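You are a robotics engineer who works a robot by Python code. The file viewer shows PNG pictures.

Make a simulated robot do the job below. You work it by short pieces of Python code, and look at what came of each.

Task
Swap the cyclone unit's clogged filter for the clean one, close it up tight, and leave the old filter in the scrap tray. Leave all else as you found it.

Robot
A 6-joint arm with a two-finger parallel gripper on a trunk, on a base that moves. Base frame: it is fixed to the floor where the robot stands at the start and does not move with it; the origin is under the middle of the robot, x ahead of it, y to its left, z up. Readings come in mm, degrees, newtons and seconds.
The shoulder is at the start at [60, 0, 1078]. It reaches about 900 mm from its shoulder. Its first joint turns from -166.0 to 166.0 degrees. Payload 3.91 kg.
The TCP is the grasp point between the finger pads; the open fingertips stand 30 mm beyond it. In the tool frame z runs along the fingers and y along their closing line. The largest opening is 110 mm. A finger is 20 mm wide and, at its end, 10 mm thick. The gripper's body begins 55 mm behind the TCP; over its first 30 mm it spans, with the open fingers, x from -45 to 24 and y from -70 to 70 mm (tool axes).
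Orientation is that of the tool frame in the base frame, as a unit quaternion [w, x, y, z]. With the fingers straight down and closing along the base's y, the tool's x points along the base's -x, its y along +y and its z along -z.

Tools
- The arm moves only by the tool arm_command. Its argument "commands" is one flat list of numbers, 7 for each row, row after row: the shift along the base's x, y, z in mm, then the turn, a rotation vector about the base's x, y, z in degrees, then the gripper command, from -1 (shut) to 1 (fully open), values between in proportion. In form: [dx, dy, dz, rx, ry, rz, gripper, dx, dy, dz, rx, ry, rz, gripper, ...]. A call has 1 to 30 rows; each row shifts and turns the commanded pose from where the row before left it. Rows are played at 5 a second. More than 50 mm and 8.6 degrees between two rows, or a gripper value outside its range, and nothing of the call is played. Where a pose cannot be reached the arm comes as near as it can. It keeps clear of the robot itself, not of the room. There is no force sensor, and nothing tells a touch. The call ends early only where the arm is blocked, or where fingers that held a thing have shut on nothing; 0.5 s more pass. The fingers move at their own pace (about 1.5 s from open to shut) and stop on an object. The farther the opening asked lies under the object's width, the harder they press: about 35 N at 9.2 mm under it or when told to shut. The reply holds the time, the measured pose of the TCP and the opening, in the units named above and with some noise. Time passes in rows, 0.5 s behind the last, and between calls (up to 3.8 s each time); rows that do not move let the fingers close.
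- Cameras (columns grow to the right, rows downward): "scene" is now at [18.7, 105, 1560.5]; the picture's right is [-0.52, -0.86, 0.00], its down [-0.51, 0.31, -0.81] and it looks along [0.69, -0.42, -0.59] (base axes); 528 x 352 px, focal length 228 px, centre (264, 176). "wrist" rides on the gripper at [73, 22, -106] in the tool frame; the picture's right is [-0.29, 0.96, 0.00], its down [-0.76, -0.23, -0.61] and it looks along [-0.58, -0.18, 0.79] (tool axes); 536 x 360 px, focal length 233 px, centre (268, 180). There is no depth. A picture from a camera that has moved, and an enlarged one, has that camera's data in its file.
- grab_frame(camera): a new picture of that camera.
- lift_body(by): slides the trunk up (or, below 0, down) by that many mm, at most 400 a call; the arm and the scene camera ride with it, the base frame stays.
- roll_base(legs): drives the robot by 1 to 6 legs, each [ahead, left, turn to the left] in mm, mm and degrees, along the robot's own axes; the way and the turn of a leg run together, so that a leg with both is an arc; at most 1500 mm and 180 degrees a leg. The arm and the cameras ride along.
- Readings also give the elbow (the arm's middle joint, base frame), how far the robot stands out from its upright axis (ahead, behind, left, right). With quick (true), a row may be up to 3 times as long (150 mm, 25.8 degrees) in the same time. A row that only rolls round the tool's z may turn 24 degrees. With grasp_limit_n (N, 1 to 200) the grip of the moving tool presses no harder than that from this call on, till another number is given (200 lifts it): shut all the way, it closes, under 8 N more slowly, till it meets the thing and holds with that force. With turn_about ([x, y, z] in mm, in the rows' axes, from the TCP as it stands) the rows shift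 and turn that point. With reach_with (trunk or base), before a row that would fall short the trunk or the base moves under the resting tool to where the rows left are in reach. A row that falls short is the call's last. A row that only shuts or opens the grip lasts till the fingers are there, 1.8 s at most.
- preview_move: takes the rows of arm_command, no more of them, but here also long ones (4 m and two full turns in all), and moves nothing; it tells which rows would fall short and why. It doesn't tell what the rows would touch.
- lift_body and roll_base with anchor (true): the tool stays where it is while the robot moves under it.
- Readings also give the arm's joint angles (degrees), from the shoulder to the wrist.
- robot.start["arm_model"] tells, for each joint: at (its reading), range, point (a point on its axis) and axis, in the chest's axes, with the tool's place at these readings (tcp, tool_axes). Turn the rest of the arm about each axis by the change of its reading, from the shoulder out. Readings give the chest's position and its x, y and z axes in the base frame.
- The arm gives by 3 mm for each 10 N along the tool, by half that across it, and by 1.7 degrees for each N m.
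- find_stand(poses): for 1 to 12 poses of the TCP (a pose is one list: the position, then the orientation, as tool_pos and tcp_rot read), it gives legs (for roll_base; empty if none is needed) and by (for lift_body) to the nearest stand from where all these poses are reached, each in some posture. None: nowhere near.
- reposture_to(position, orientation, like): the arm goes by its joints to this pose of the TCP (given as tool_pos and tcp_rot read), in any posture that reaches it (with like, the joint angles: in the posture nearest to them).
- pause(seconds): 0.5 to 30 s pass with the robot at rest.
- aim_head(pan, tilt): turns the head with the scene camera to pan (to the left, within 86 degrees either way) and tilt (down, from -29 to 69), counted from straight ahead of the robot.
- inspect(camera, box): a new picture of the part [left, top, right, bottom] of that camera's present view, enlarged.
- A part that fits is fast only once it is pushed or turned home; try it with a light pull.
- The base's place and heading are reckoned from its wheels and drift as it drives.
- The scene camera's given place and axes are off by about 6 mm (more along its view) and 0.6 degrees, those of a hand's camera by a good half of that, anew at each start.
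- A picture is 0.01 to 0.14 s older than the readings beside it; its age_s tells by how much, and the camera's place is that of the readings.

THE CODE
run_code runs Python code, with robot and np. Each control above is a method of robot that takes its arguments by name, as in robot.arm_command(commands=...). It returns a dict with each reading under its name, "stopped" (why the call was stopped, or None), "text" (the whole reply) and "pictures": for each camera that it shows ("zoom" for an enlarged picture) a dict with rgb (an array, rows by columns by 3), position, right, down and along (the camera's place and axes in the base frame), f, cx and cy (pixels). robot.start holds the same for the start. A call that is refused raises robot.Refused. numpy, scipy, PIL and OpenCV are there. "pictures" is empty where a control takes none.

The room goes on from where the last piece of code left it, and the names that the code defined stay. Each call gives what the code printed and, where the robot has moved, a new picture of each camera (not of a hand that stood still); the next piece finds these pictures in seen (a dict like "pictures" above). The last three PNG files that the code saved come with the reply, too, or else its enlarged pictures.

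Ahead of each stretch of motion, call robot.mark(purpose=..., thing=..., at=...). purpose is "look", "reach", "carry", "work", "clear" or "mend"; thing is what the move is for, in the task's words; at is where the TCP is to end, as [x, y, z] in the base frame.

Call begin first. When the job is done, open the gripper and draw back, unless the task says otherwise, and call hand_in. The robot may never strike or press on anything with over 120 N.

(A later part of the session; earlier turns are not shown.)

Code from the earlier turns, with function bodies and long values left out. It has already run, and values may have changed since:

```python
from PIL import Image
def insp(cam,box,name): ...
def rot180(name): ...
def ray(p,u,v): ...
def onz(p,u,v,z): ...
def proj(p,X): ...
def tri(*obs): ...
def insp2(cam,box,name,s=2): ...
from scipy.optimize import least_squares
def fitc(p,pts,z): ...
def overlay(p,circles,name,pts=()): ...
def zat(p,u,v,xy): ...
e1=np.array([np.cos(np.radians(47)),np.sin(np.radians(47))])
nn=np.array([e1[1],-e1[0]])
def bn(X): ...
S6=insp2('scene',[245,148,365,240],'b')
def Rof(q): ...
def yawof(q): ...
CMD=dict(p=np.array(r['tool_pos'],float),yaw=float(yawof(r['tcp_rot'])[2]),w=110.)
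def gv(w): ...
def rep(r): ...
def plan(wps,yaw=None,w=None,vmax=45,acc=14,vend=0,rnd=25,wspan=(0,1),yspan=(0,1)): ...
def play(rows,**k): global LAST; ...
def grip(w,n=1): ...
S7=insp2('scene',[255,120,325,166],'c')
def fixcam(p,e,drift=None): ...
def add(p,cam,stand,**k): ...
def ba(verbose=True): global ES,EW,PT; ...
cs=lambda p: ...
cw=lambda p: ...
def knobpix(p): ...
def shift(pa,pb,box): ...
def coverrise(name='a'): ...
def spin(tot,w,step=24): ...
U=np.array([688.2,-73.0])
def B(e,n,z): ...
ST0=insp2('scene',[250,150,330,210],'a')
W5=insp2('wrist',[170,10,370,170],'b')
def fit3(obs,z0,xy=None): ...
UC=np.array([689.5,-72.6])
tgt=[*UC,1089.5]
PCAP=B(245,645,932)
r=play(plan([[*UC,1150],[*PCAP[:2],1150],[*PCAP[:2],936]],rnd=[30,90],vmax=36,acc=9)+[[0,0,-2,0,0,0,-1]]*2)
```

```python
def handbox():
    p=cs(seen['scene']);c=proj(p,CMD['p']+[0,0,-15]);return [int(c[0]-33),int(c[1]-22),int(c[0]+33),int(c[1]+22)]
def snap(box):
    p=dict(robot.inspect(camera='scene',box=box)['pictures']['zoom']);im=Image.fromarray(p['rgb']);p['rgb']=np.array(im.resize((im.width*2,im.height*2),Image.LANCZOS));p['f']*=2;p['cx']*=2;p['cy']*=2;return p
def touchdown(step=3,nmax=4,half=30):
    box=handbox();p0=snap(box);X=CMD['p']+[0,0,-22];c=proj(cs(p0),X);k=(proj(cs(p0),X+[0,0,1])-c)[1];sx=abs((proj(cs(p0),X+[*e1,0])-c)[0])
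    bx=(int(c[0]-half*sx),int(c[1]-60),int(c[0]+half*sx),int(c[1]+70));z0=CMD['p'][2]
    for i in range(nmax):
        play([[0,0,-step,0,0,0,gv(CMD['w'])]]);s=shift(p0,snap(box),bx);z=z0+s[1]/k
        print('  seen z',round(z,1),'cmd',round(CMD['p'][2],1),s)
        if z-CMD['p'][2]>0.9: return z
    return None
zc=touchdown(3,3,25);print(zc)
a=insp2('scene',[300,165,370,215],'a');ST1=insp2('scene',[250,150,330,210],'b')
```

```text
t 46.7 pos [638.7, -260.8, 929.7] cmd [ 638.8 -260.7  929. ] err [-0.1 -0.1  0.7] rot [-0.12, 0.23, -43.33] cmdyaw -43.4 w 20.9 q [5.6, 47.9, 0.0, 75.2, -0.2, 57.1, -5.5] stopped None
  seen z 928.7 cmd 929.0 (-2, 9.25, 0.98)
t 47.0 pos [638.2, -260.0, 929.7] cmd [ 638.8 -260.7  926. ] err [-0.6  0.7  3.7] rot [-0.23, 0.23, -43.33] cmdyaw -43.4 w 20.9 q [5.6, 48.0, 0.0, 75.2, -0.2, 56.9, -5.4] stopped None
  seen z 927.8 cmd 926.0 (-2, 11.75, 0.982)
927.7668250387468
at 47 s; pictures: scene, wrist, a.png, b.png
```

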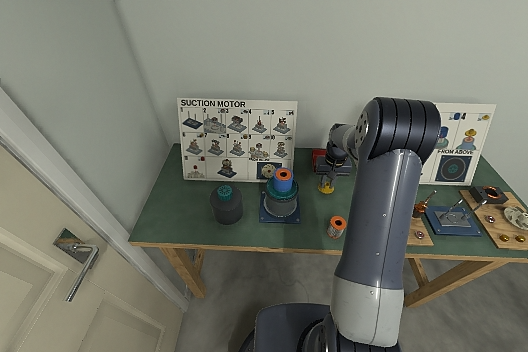

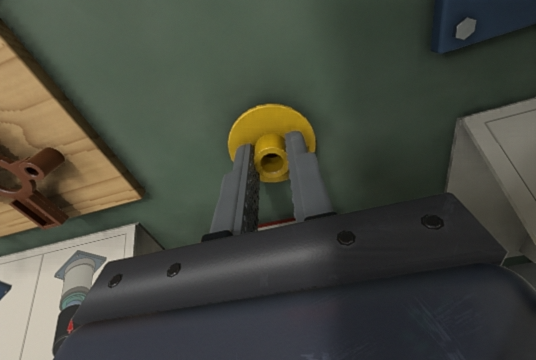

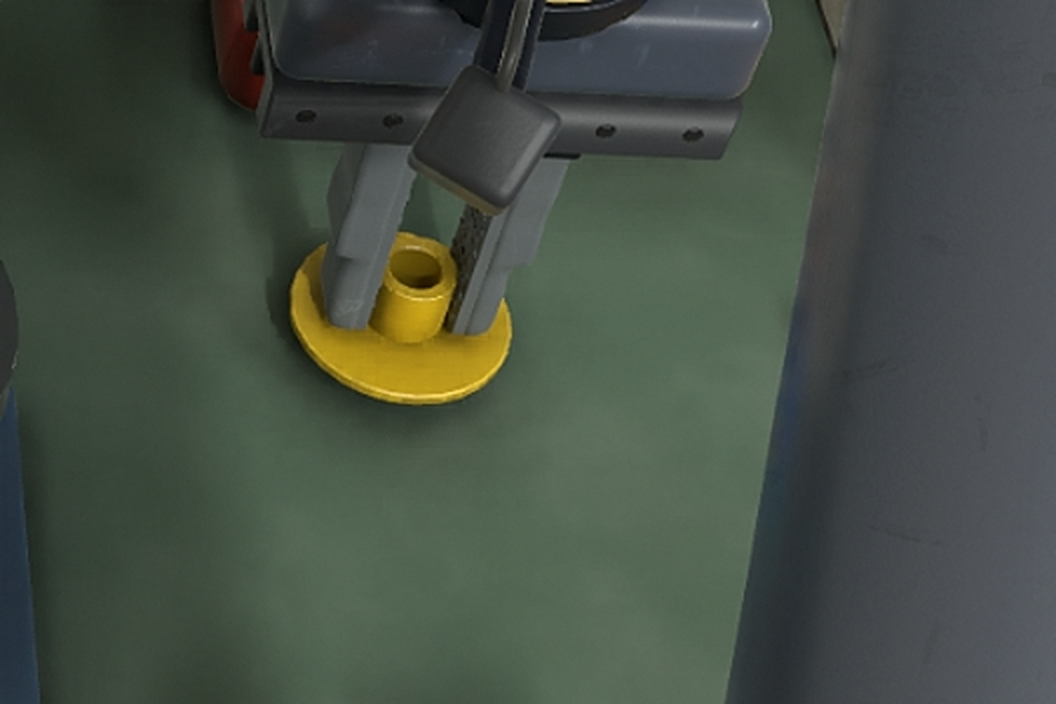

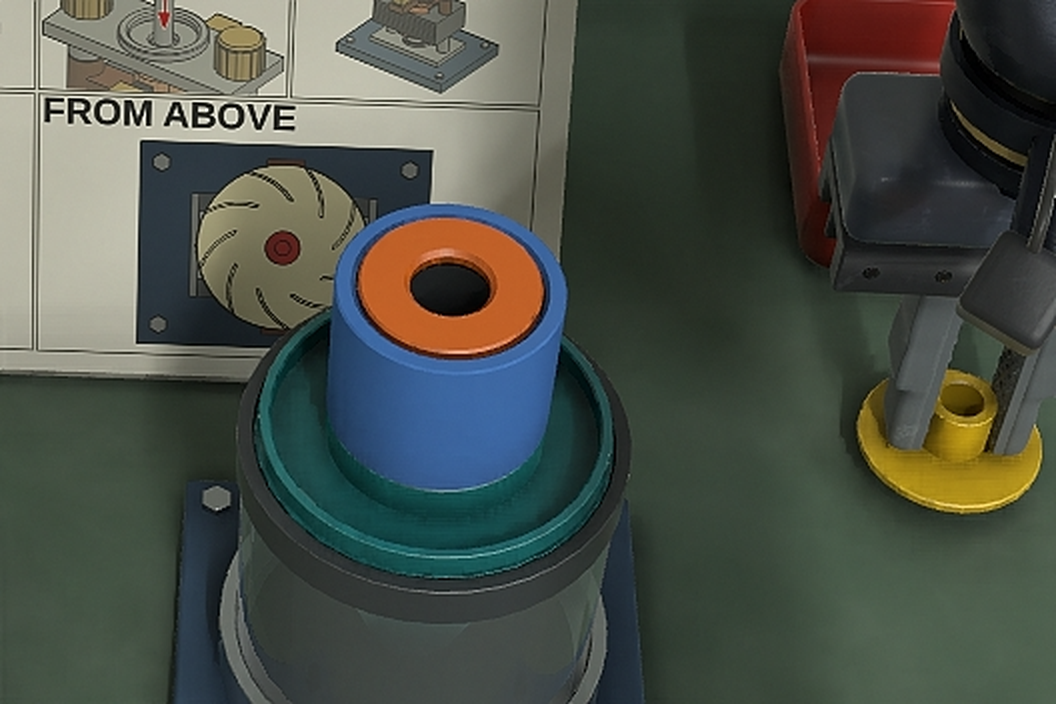

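```python
PCAP=np.r_[PCAP[:2],928.3]
robot.mark(purpose='clear',thing='yellow filter cap',at=list(PCAP))
r=play([[0,0,1.8,0,0,0,gv(14)]]+grip(42))
tgt=[*UC,1050]
robot.mark(purpose='reach',thing='blue filter sleeve',at=tgt)
r=play(plan([[*PCAP[:2],1135],[*UC,1135],tgt],w=82,rnd=[80,35],vmax=38,acc=10,wspan=(.2,.55)))
SL0=insp2('scene',[250,150,330,210],'a');SLW0=insp2('wrist',[170,70,370,230],'b')
```

```text
t 47.7 pos [638.1, -260.2, 929.5] cmd [ 638.8 -260.7  927.8] err [-0.7  0.5  1.7] rot [-0.12, 0.35, -43.33] cmdyaw -43.4 w 41.7 q [5.5, 48.0, 0.0, 75.3, -0.2, 56.9, -5.4] stopped None
t 51.3 pos [688.2, -73.9, 1051.1] cmd [ 689.5  -72.6 1050. ] err [-1.3 -1.3  1.1] rot [-0.12, 0.12, -43.33] cmdyaw -43.4 w 81.6 q [-16.1, 27.1, 0.0, 86.0, 0.0, 66.9, 16.1] stopped None
at 51 s; pictures: scene, wrist, a.png, b.png
```

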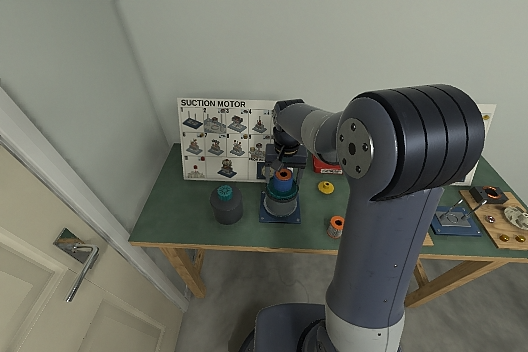

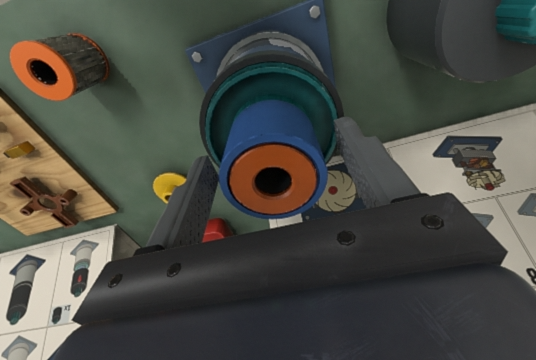

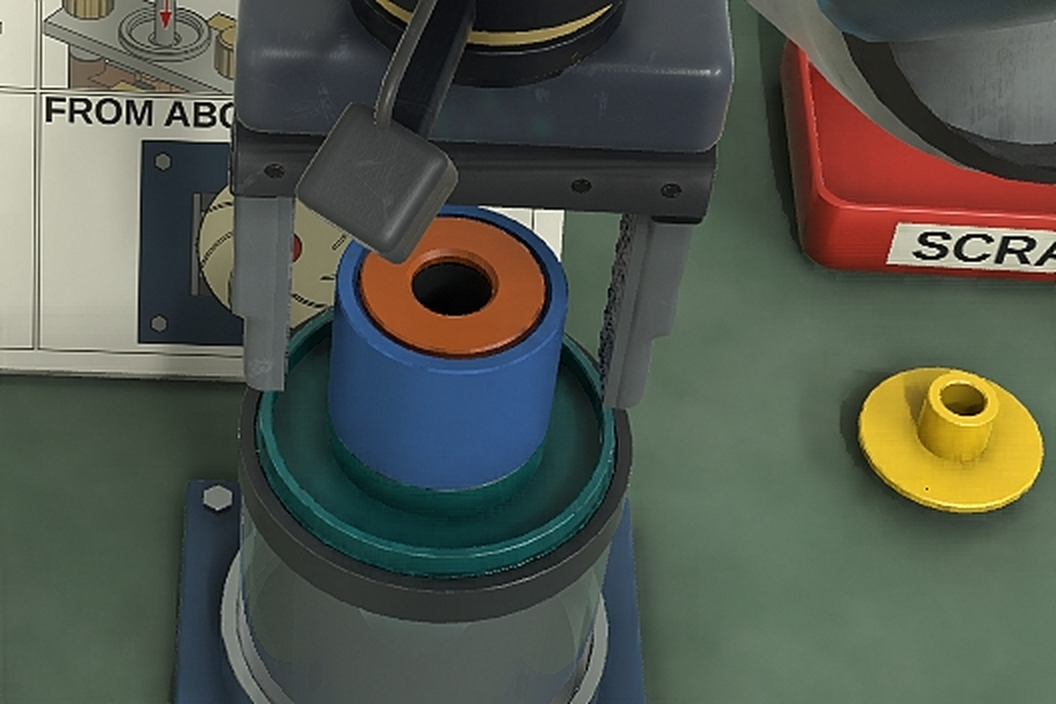

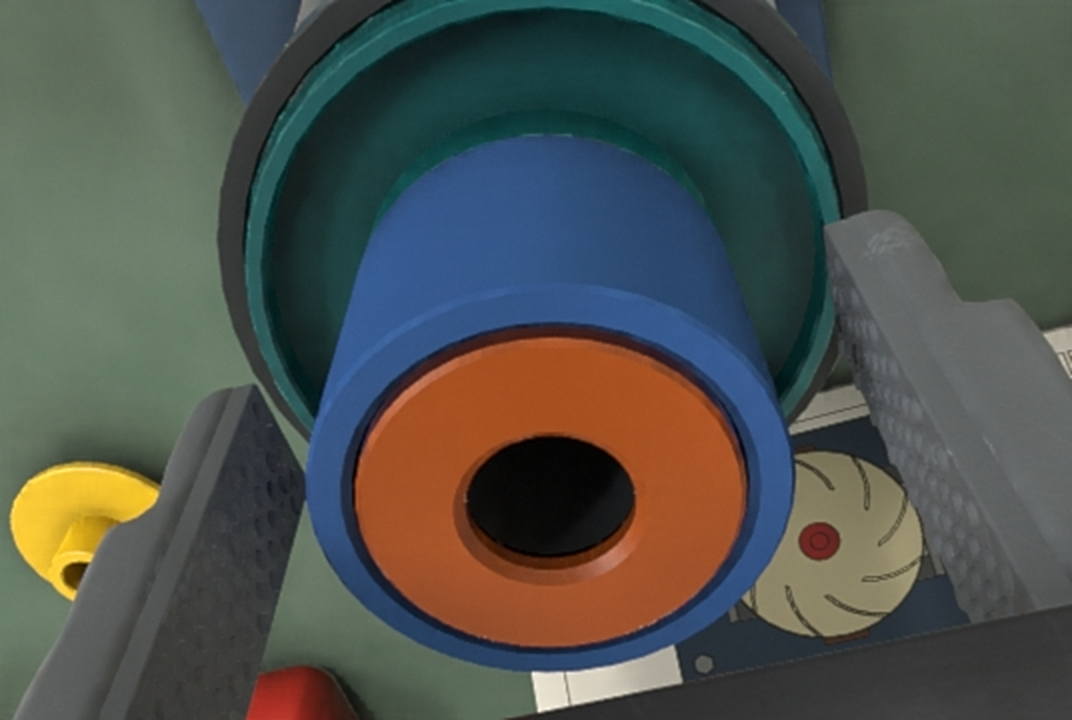

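```python
r=play(grip(0),grasp_limit_n=20);G_sl=r
SL1=insp2('scene',[250,150,330,210],'a');SLW1=insp2('wrist',[170,70,370,230],'b')
robot.mark(purpose='work',thing='blue filter sleeve',at=[*UC,1115])
r=play([[0,0,x,0,0,0,-1] for x in (2,4)])
if r['tool_pos'][2]-G_sl['tool_pos'][2]>3:
    r=play(plan([[*UC,1115]],vmax=20,acc=7))
a=insp2('scene',[250,140,330,200],'c')
```

```text
t 53.1 pos [688.3, -71.5, 1051.1] cmd [ 689.5  -72.6 1050. ] err [-1.2  1.1  1.1] rot [0.35, 0.12, -43.18] cmdyaw -43.4 w 58.6 q [-16.0, 27.3, 0.0, 85.7, 0.3, 67.3, 15.9] stopped None
t 54.1 pos [687.8, -73.3, 1057.1] cmd [ 689.5  -72.6 1056. ] err [-1.7 -0.7  1.1] rot [0.35, 0.12, -43.18] cmdyaw -43.4 w 58.5 q [-16.0, 26.8, 0.0, 85.1, 0.3, 68.2, 15.9] stopped None
t 55.8 pos [687.2, -73.3, 1116.0] cmd [ 689.5  -72.6 1115. ] err [-2.3 -0.7  1. ] rot [0.35, 0.12, -43.18] cmdyaw -43.4 w 58.5 q [-15.9, 23.3, 0.0, 79.3, 0.3, 77.6, 15.9] stopped None
at 56 s; pictures: scene, wrist, a.png, b.png, c.png
```

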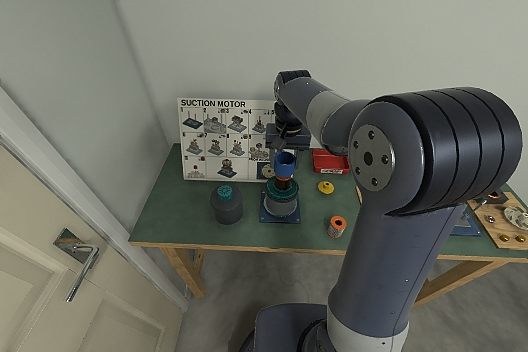

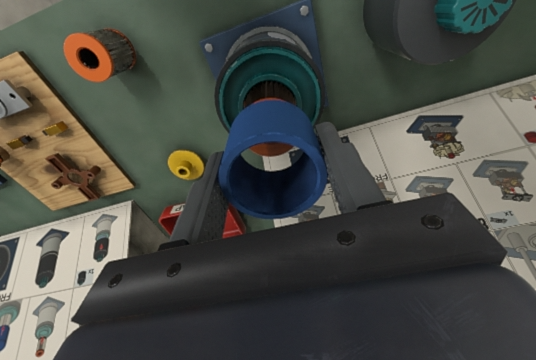

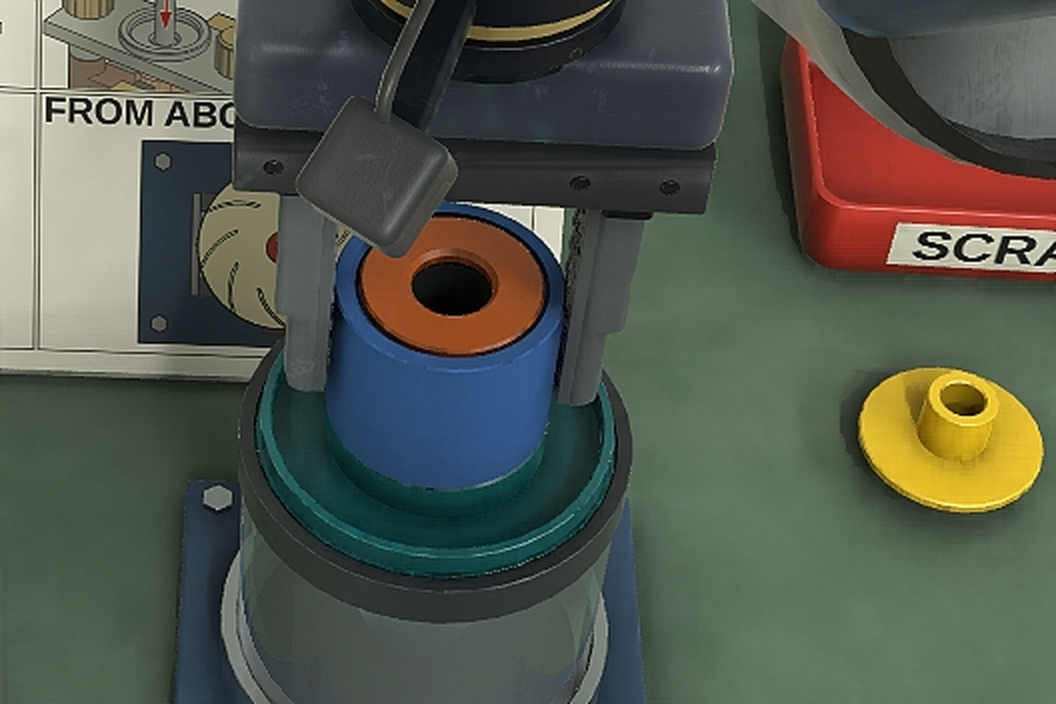

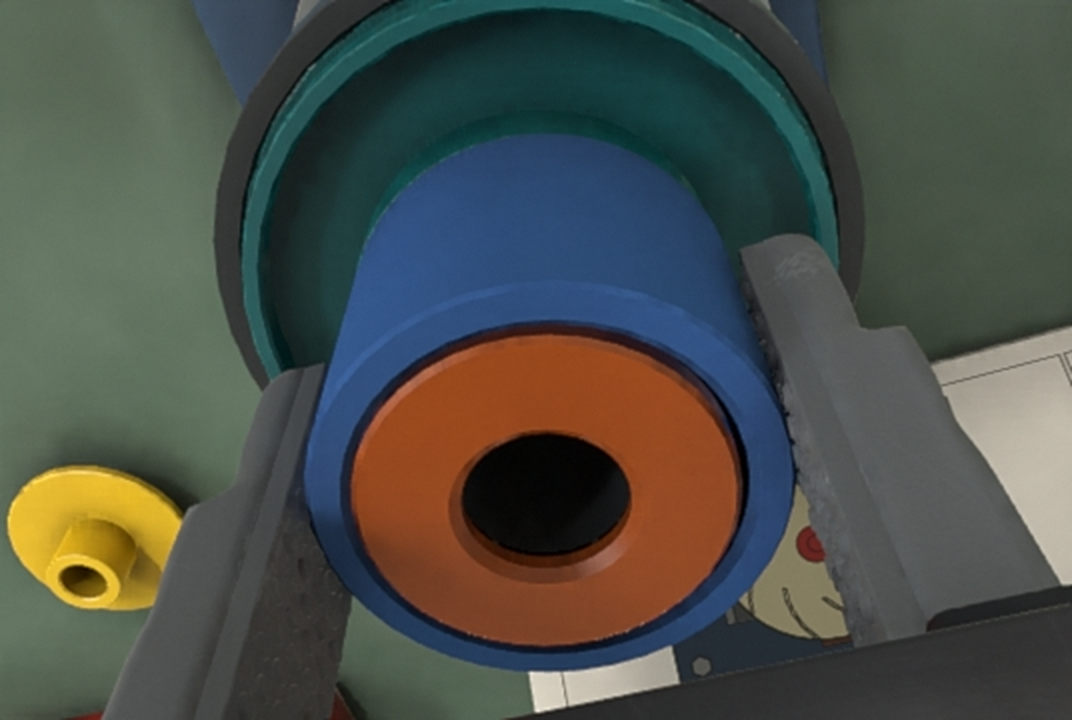

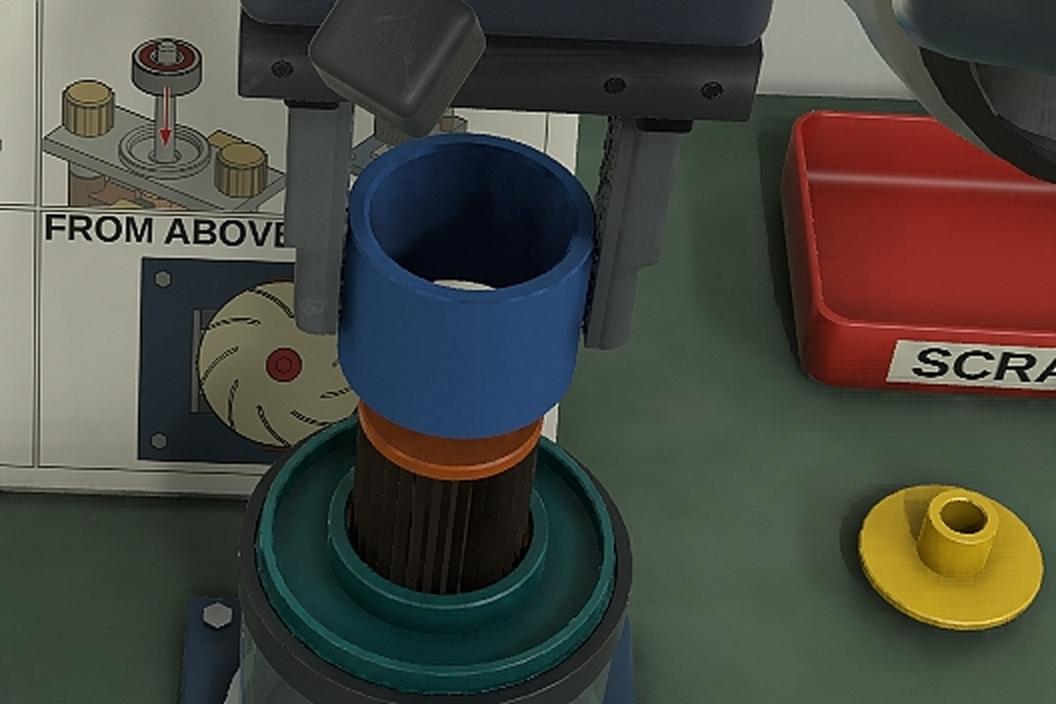

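```python
SLUP=a;SLUPW=insp2('wrist',[170,40,370,230],'c');SLUPr=r
PSL=B(248,556,924)
robot.mark(purpose='carry',thing='blue filter sleeve',at=list(PSL))
r=play(plan([[*PSL[:2],1125],[*PSL[:2],928]],rnd=[80],vmax=36,acc=9))
zc=touchdown(3,3,45);print(zc)
a=insp2('scene',[300,175,380,245],'a');ST2=insp2('scene',[250,150,330,210],'b')
```

```text
t 58.8 pos [575.0, -198.0, 928.9] cmd [ 575.8 -197.8  928. ] err [-0.8 -0.2  0.9] rot [0.12, 0.0, -43.28] cmdyaw -43.4 w 58.5 q [6.4, 37.7, 0.0, 94.9, 0.0, 47.4, -6.5] stopped None
t 59.5 pos [575.3, -198.8, 926.4] cmd [ 575.8 -197.8  925. ] err [-0.5 -1.   1.4] rot [0.0, 0.0, -43.28] cmdyaw -43.4 w 58.5 q [6.4, 38.0, 0.0, 94.9, 0.0, 47.0, -6.4] stopped None
  seen z 926.0 cmd 925.0 (-6, 5.44, 0.983)
925.9592360634899
at 59 s; pictures: scene, wrist, c.png, a.png, b.png
```

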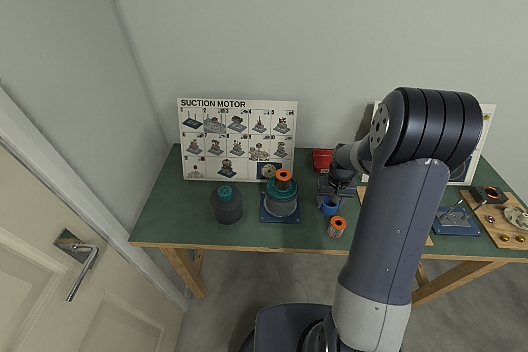

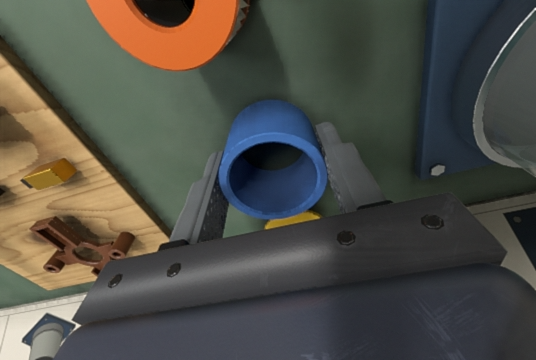

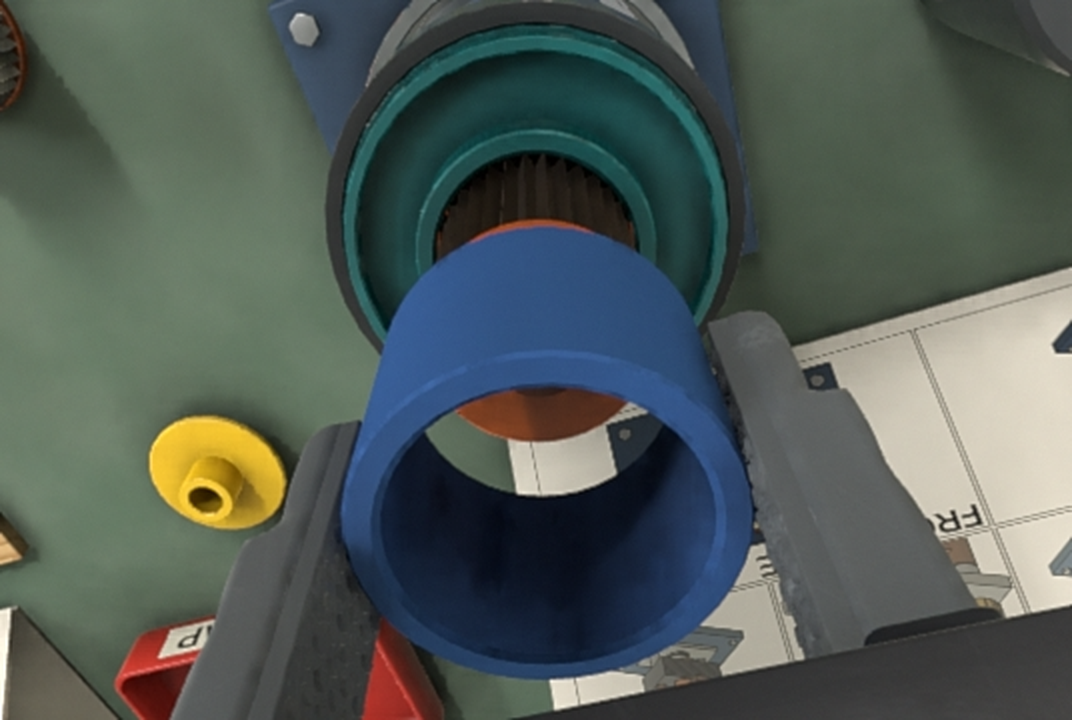

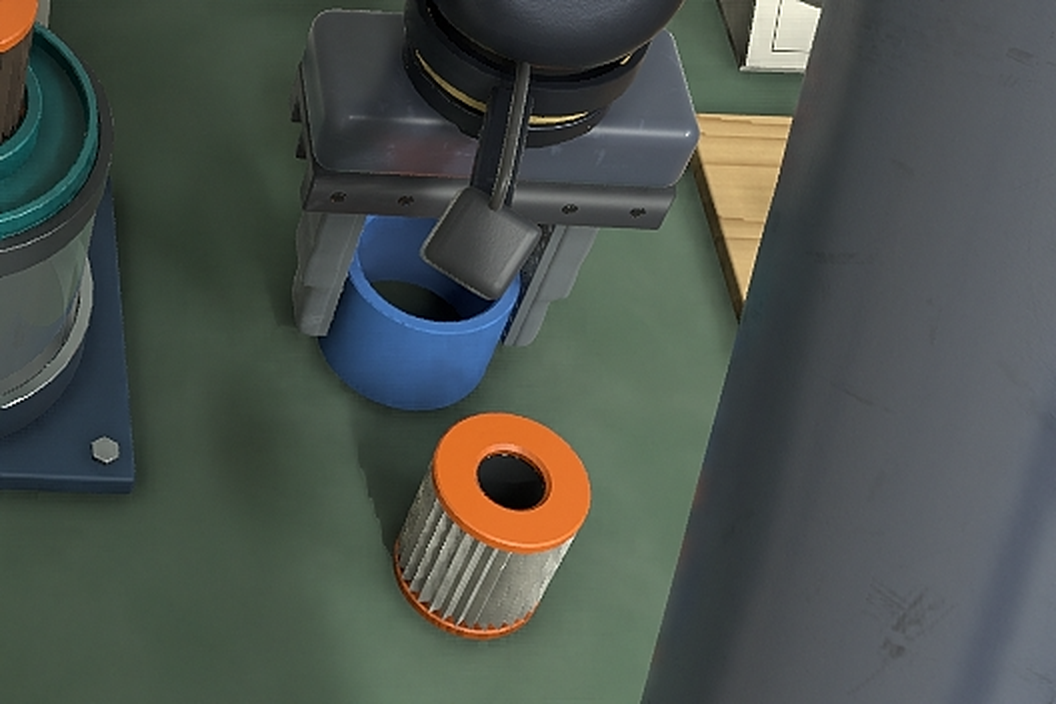

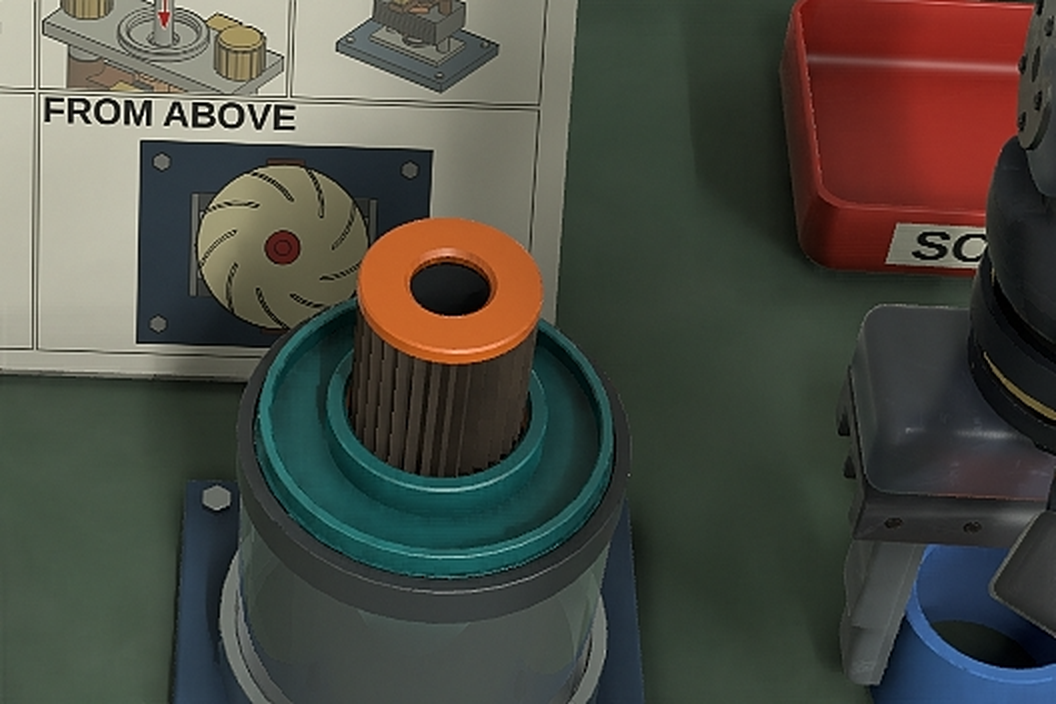

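```python
zc=touchdown(2.5,2,45);print(zc)
```

```text
t 59.9 pos [574.4, -198.3, 924.0] cmd [ 575.8 -197.8  922.5] err [-1.4 -0.5  1.5] rot [0.0, 0.0, -43.28] cmdyaw -43.4 w 58.5 q [6.5, 38.3, 0.0, 95.0, 0.0, 46.6, -6.5] stopped None
  seen z 921.9 cmd 922.5 (0, 8.18, 0.99)
t 60.3 pos [574.4, -198.2, 923.7] cmd [ 575.8 -197.8  920. ] err [-1.4 -0.4  3.7] rot [0.0, 0.0, -43.28] cmdyaw -43.4 w 58.5 q [6.5, 38.4, 0.0, 95.0, 0.0, 46.6, -6.5] stopped None
  seen z 921.5 cmd 920.0 (-1, 9.24, 0.988)
921.5136206926717
at 60 s; pictures: scene, wrist, 121_zoom.png, 123_zoom.png, 125_zoom.png
```

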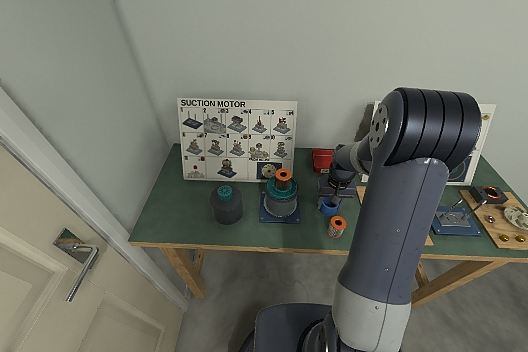

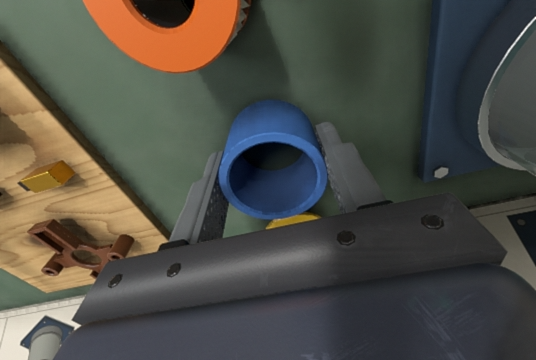

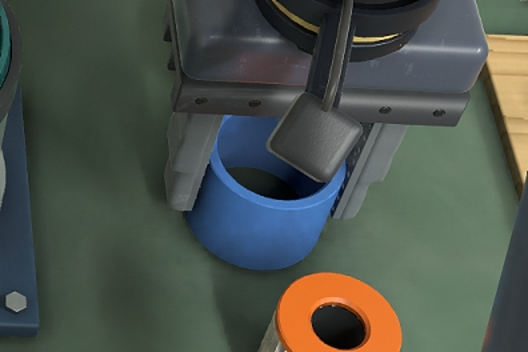

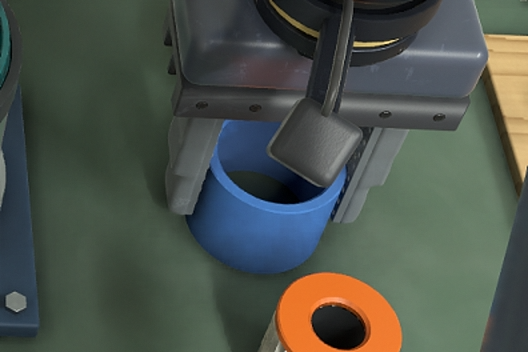

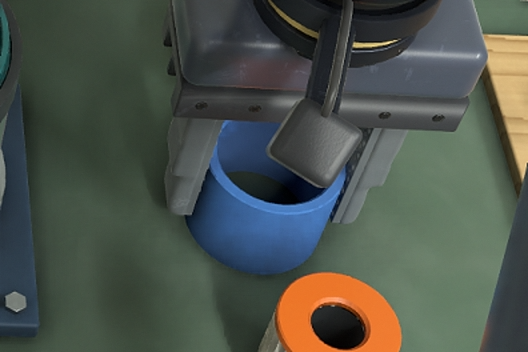

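```python
PSL=np.r_[PSL[:2],922.4]
robot.mark(purpose='clear',thing='blue filter sleeve',at=list(PSL))
r=play([[0,0,2,0,0,0,gv(50)]]+grip(78))
tgt=[*UC,1050]
robot.mark(purpose='reach',thing='clogged filter',at=tgt)
r=play(plan([[*PSL[:2],1135],[*UC,1135],tgt],w=68,rnd=[80,35],vmax=38,acc=10,wspan=(.4,.6)))
r=play(grip(0),grasp_limit_n=30);G_f=r
F0=insp2('scene',[250,150,330,210],'a');FW0=insp2('wrist',[170,70,370,230],'b')
robot.mark(purpose='work',thing='clogged filter',at=[*UC,1057])
r=play([[0,0,x,0,0,0,-1] for x in (2,2.5,2.5)])
a=insp2('scene',[250,150,330,210],'c')
```

```text
t 61.0 pos [574.6, -199.0, 922.5] cmd [ 575.8 -197.8  922. ] err [-1.2 -1.2  0.5] rot [0.12, 0.0, -43.28] cmdyaw -43.4 w 77.8 q [6.5, 38.5, 0.0, 95.0, 0.1, 46.6, -6.5] stopped None
t 64.5 pos [688.8, -72.4, 1051.2] cmd [ 689.5  -72.6 1050. ] err [-0.7  0.2  1.2] rot [-0.12, -0.23, -43.28] cmdyaw -43.4 w 67.6 q [-16.1, 27.1, 0.0, 85.8, -0.2, 66.9, 16.1] stopped None
t 66.2 pos [689.0, -72.7, 1050.6] cmd [ 689.5  -72.6 1050. ] err [-0.5 -0.1  0.6] rot [-0.23, 0.0, -43.33] cmdyaw -43.4 w 46.2 q [-16.2, 27.3, 0.0, 85.6, -0.2, 67.1, 16.2] stopped None
t 67.2 pos [688.5, -72.3, 1057.4] cmd [ 689.5  -72.6 1057. ] err [-1.   0.3  0.4] rot [-0.35, 0.12, -43.33] cmdyaw -43.4 w 46.2 q [-16.1, 26.8, 0.0, 85.1, -0.3, 68.1, 16.2] stopped None
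at 67 s; pictures: scene, wrist, a.png, b.png, c.png
```

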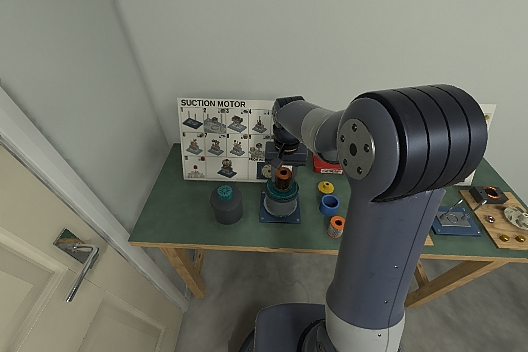

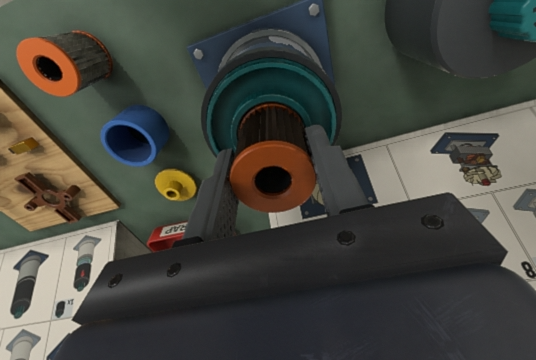

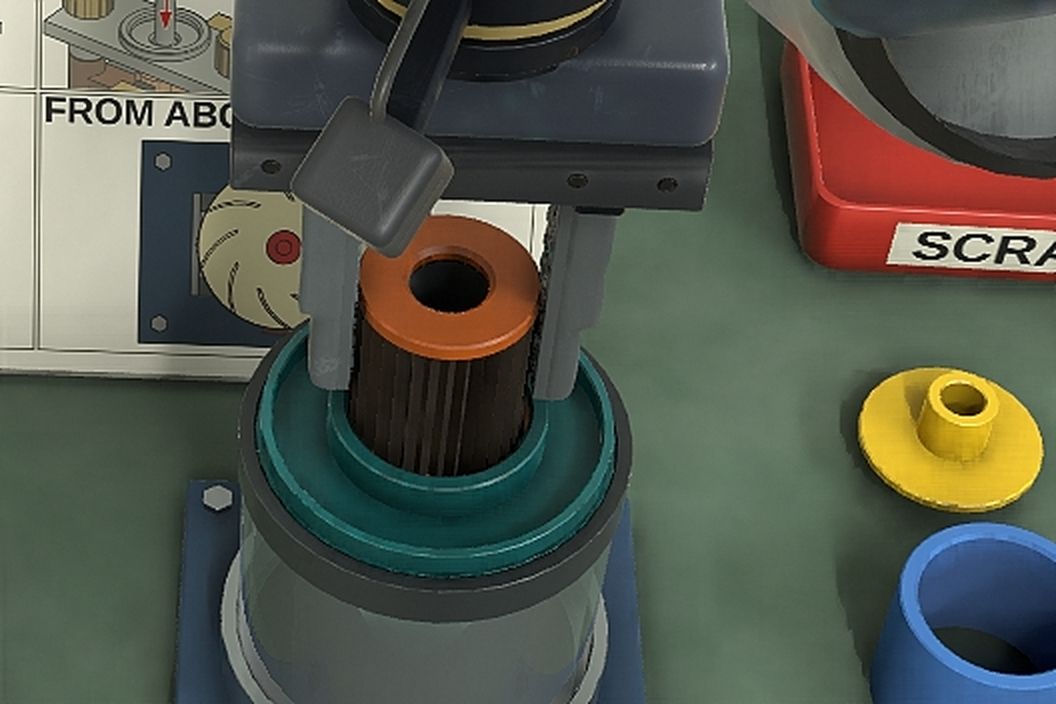

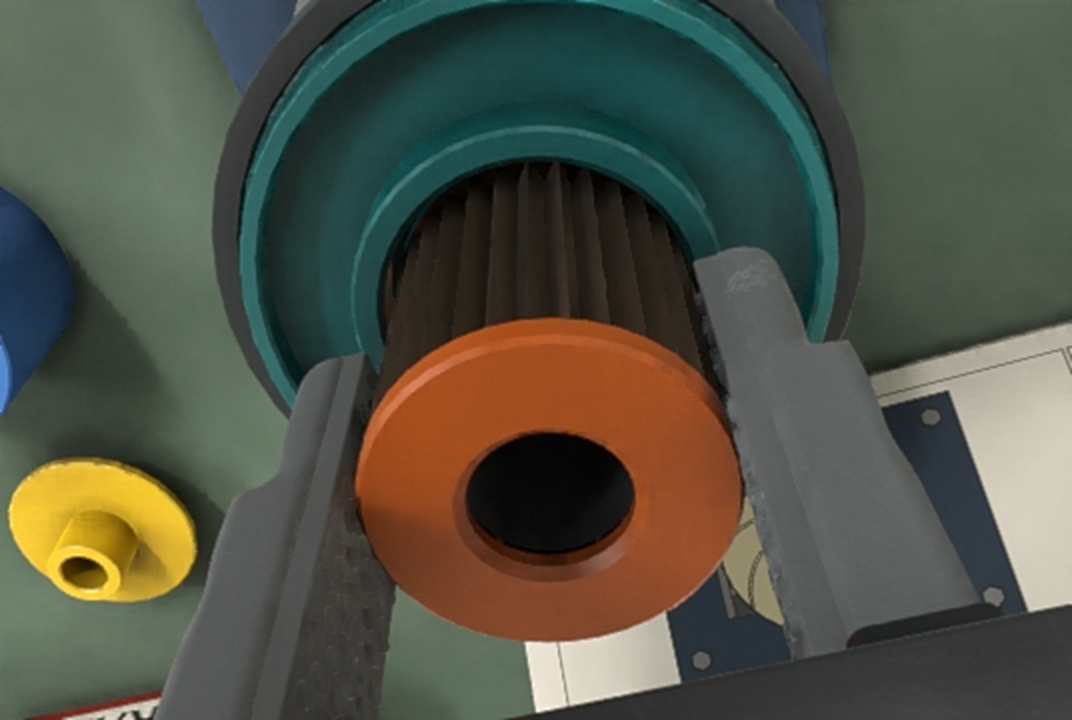

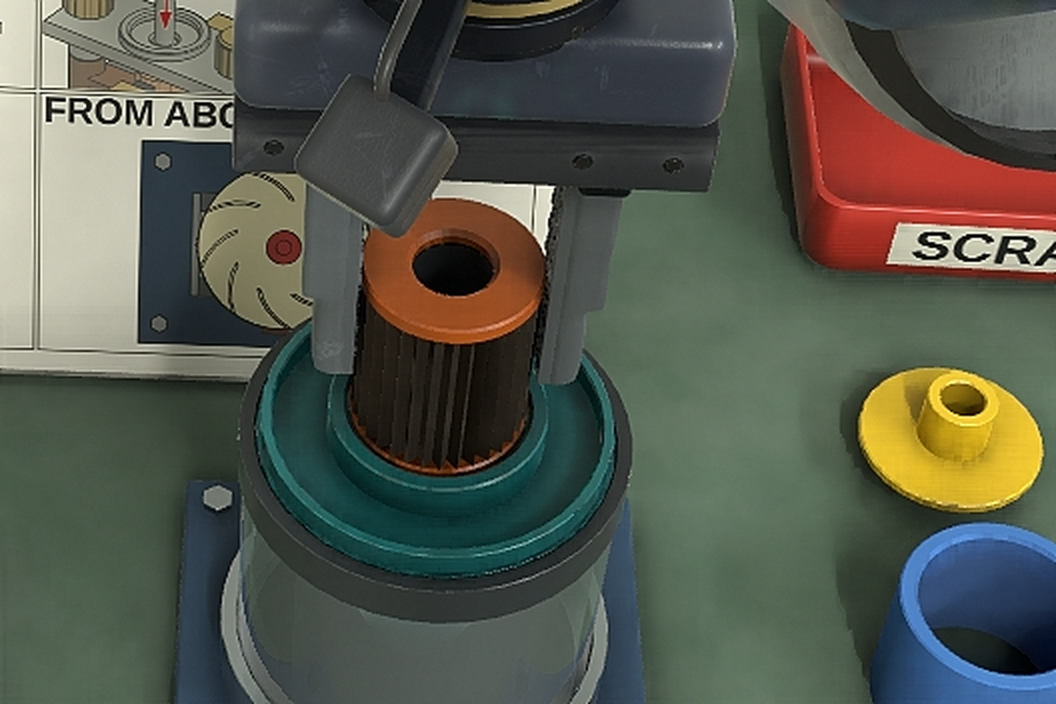

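```python
ZT=878.5
print('tray foot',bn(onz(cs(S6),612,192,ZT)),bn(onz(cs(S6),840,202,ZT)))
for z in (908,912): print([bn(onz(cs(S6),*q,z)) for q in [(597,152),(583,11),(835,19),(875,166)]])
print('bench back',bn(onz(cs(S7),700,423,ZT)),bn(onz(cs(S7),1000,432,ZT)))
PT_=B(222,772,938)
rows=plan([[*UC,1120],B(235,600,1120),[*PT_[:2],1060],[*PT_[:2],944]],rnd=[35,80,60],vmax=36,acc=9)
print(len(rows),robot.preview_move(commands=[float(x) for row in rows+[[0,0,-10,0,0,0,-1]] for x in row])['text'])
for x in CMD['p']+np.cumsum(np.array(rows)[:,:3],0): print(bn(x),round(x[2]))
```

```text
tray foot [270.2 729.2] [150.4 729.3]
[array([283.2, 729.3]), array([280.6, 839.4]), array([140.3, 841.5]), array([140.8, 728.1])]
[array([284.3, 725.4]), array([281.7, 834.7]), array([142.2, 836.9]), array([142.8, 724.1])]
bench back [321.1 881.8] [231.7 883.5]
18 every row is in reach
[417.1 553.8] 1061
[417.1 553.8] 1075
[415.9 554.1] 1097
[396.  559.1] 1118
[361.4 567.9] 1120
[326.6 576.8] 1120
[292.3 586.9] 1119
[261.9 605.2] 1116
[240.5 632.6] 1108
[230.4 665.2] 1097
[227.5 698.9] 1085
[225.  732.1] 1072
[223.  758.6] 1049
[222.1 770.9] 1015
[222. 772.] 984
[222. 772.] 962
[222. 772.] 948
[222. 772.] 944
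at 67 s; pictures: scene, wrist
```

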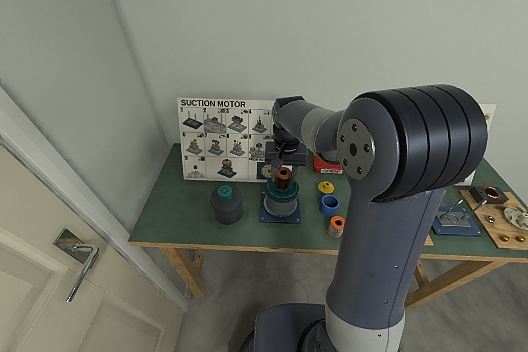

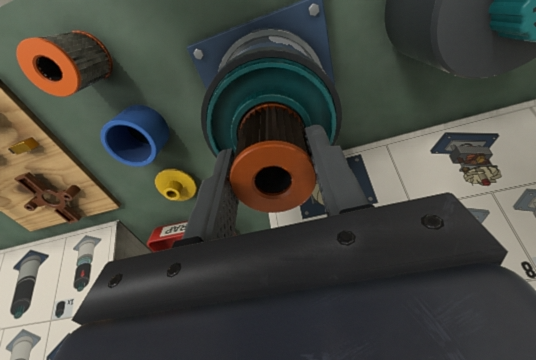

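```python
PT_=B(217,773,938)
robot.mark(purpose='carry',thing='clogged filter',at=list(PT_))
r=play(plan([[*UC,1120],B(235,600,1120),[*PT_[:2],1060],[*PT_[:2],941]],rnd=[35,80,60],vmax=36,acc=9)+[[0,0,-2.5,0,0,0,-1]]*2)
a=insp2('scene',[295,130,375,195],'a');ST3=insp2('scene',[258,170,306,206],'b')
```

```text
t 71.6 pos [711.2, -370.1, 940.6] cmd [ 713.3 -368.5  936. ] err [-2.1 -1.6  4.6] rot [-0.23, -0.12, -43.33] cmdyaw -43.4 w 46.2 q [6.8, 67.1, 0.0, 35.3, -0.2, 77.4, -6.8] stopped None
at 72 s; pictures: scene, wrist, a.png, b.png
```

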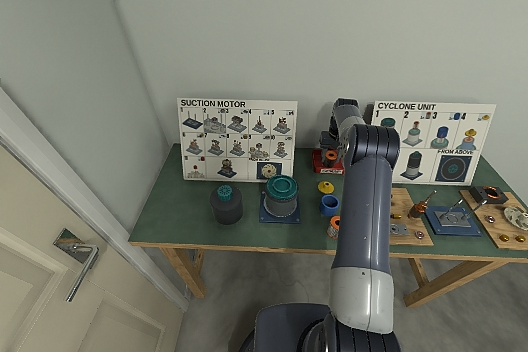

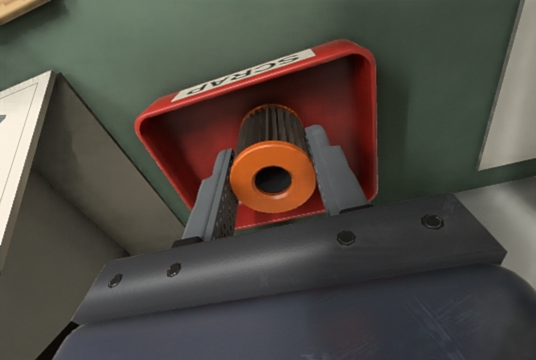

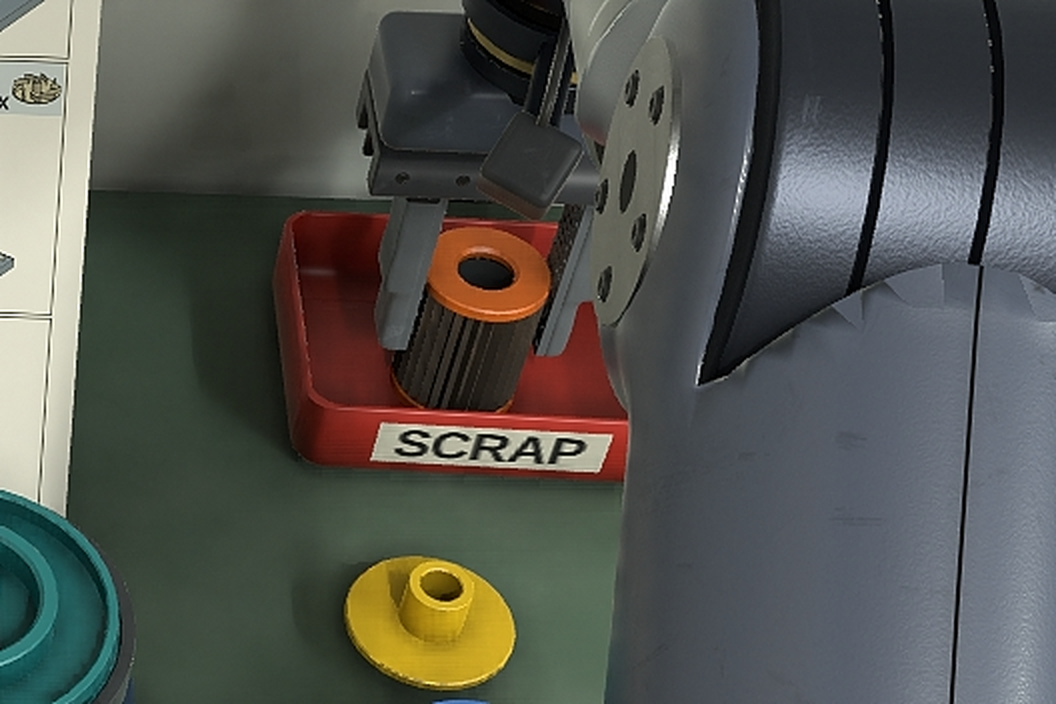

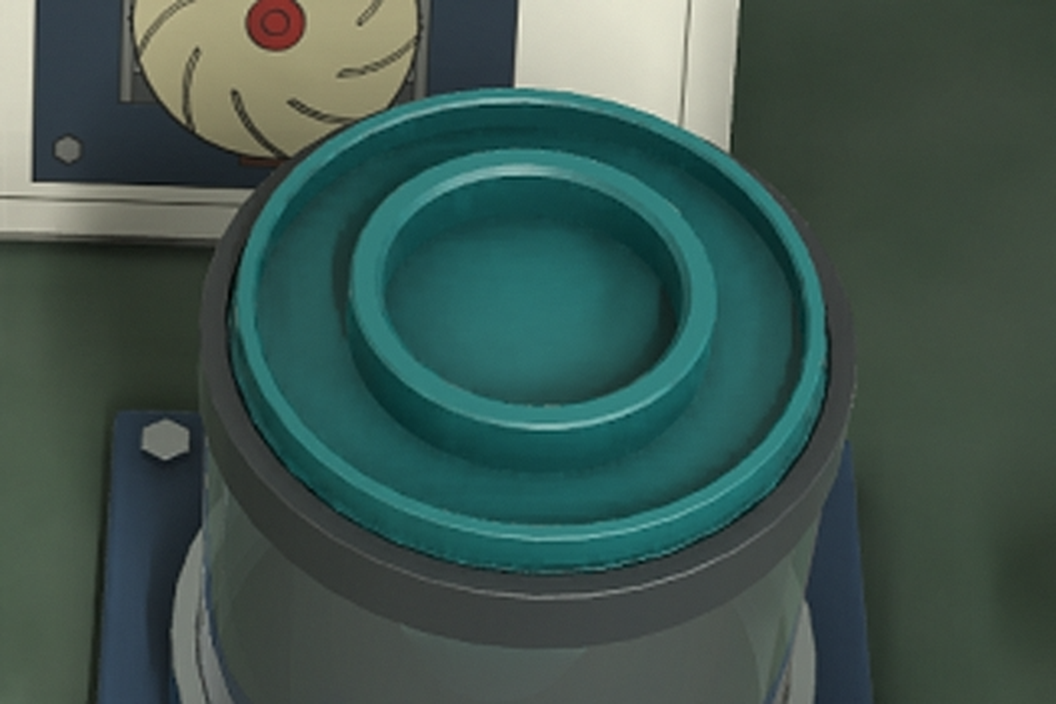

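```python
robot.mark(purpose='clear',thing='clogged filter',at=[*PT_[:2],939])
r=play([[0,0,3,0,0,0,gv(38)]]+grip(66))
PF=np.array([505.5,-144.4,934.5])
robot.mark(purpose='reach',thing='clean filter',at=list(PF))
r=play(plan([[*PT_[:2],1040],[*PF[:2],1040],[*PF[:2],978]],w=68,rnd=[55,55],vmax=38,acc=10,wspan=(.4,.6)))
a=insp2('scene',[310,195,370,245],'a');b=insp2('wrist',[190,50,350,190],'b');c=insp2('scene',[295,130,375,195],'c')
```

```text
t 73.3 pos [713.0, -368.9, 938.2] cmd [ 713.3 -368.5  939. ] err [-0.3 -0.4 -0.8] rot [-0.23, 0.0, -43.33] cmdyaw -43.4 w 66.3 q [6.9, 66.9, 0.0, 35.8, -0.2, 77.2, -6.8] stopped None
t 76.9 pos [504.6, -144.2, 977.8] cmd [ 505.5 -144.4  978. ] err [-0.9  0.2 -0.2] rot [-0.23, 0.0, -43.33] cmdyaw -43.4 w 66.3 q [9.6, 21.6, 0.0, 109.4, -0.3, 48.9, -9.4] stopped None
at 77 s; pictures: scene, wrist, a.png, b.png, c.png
```

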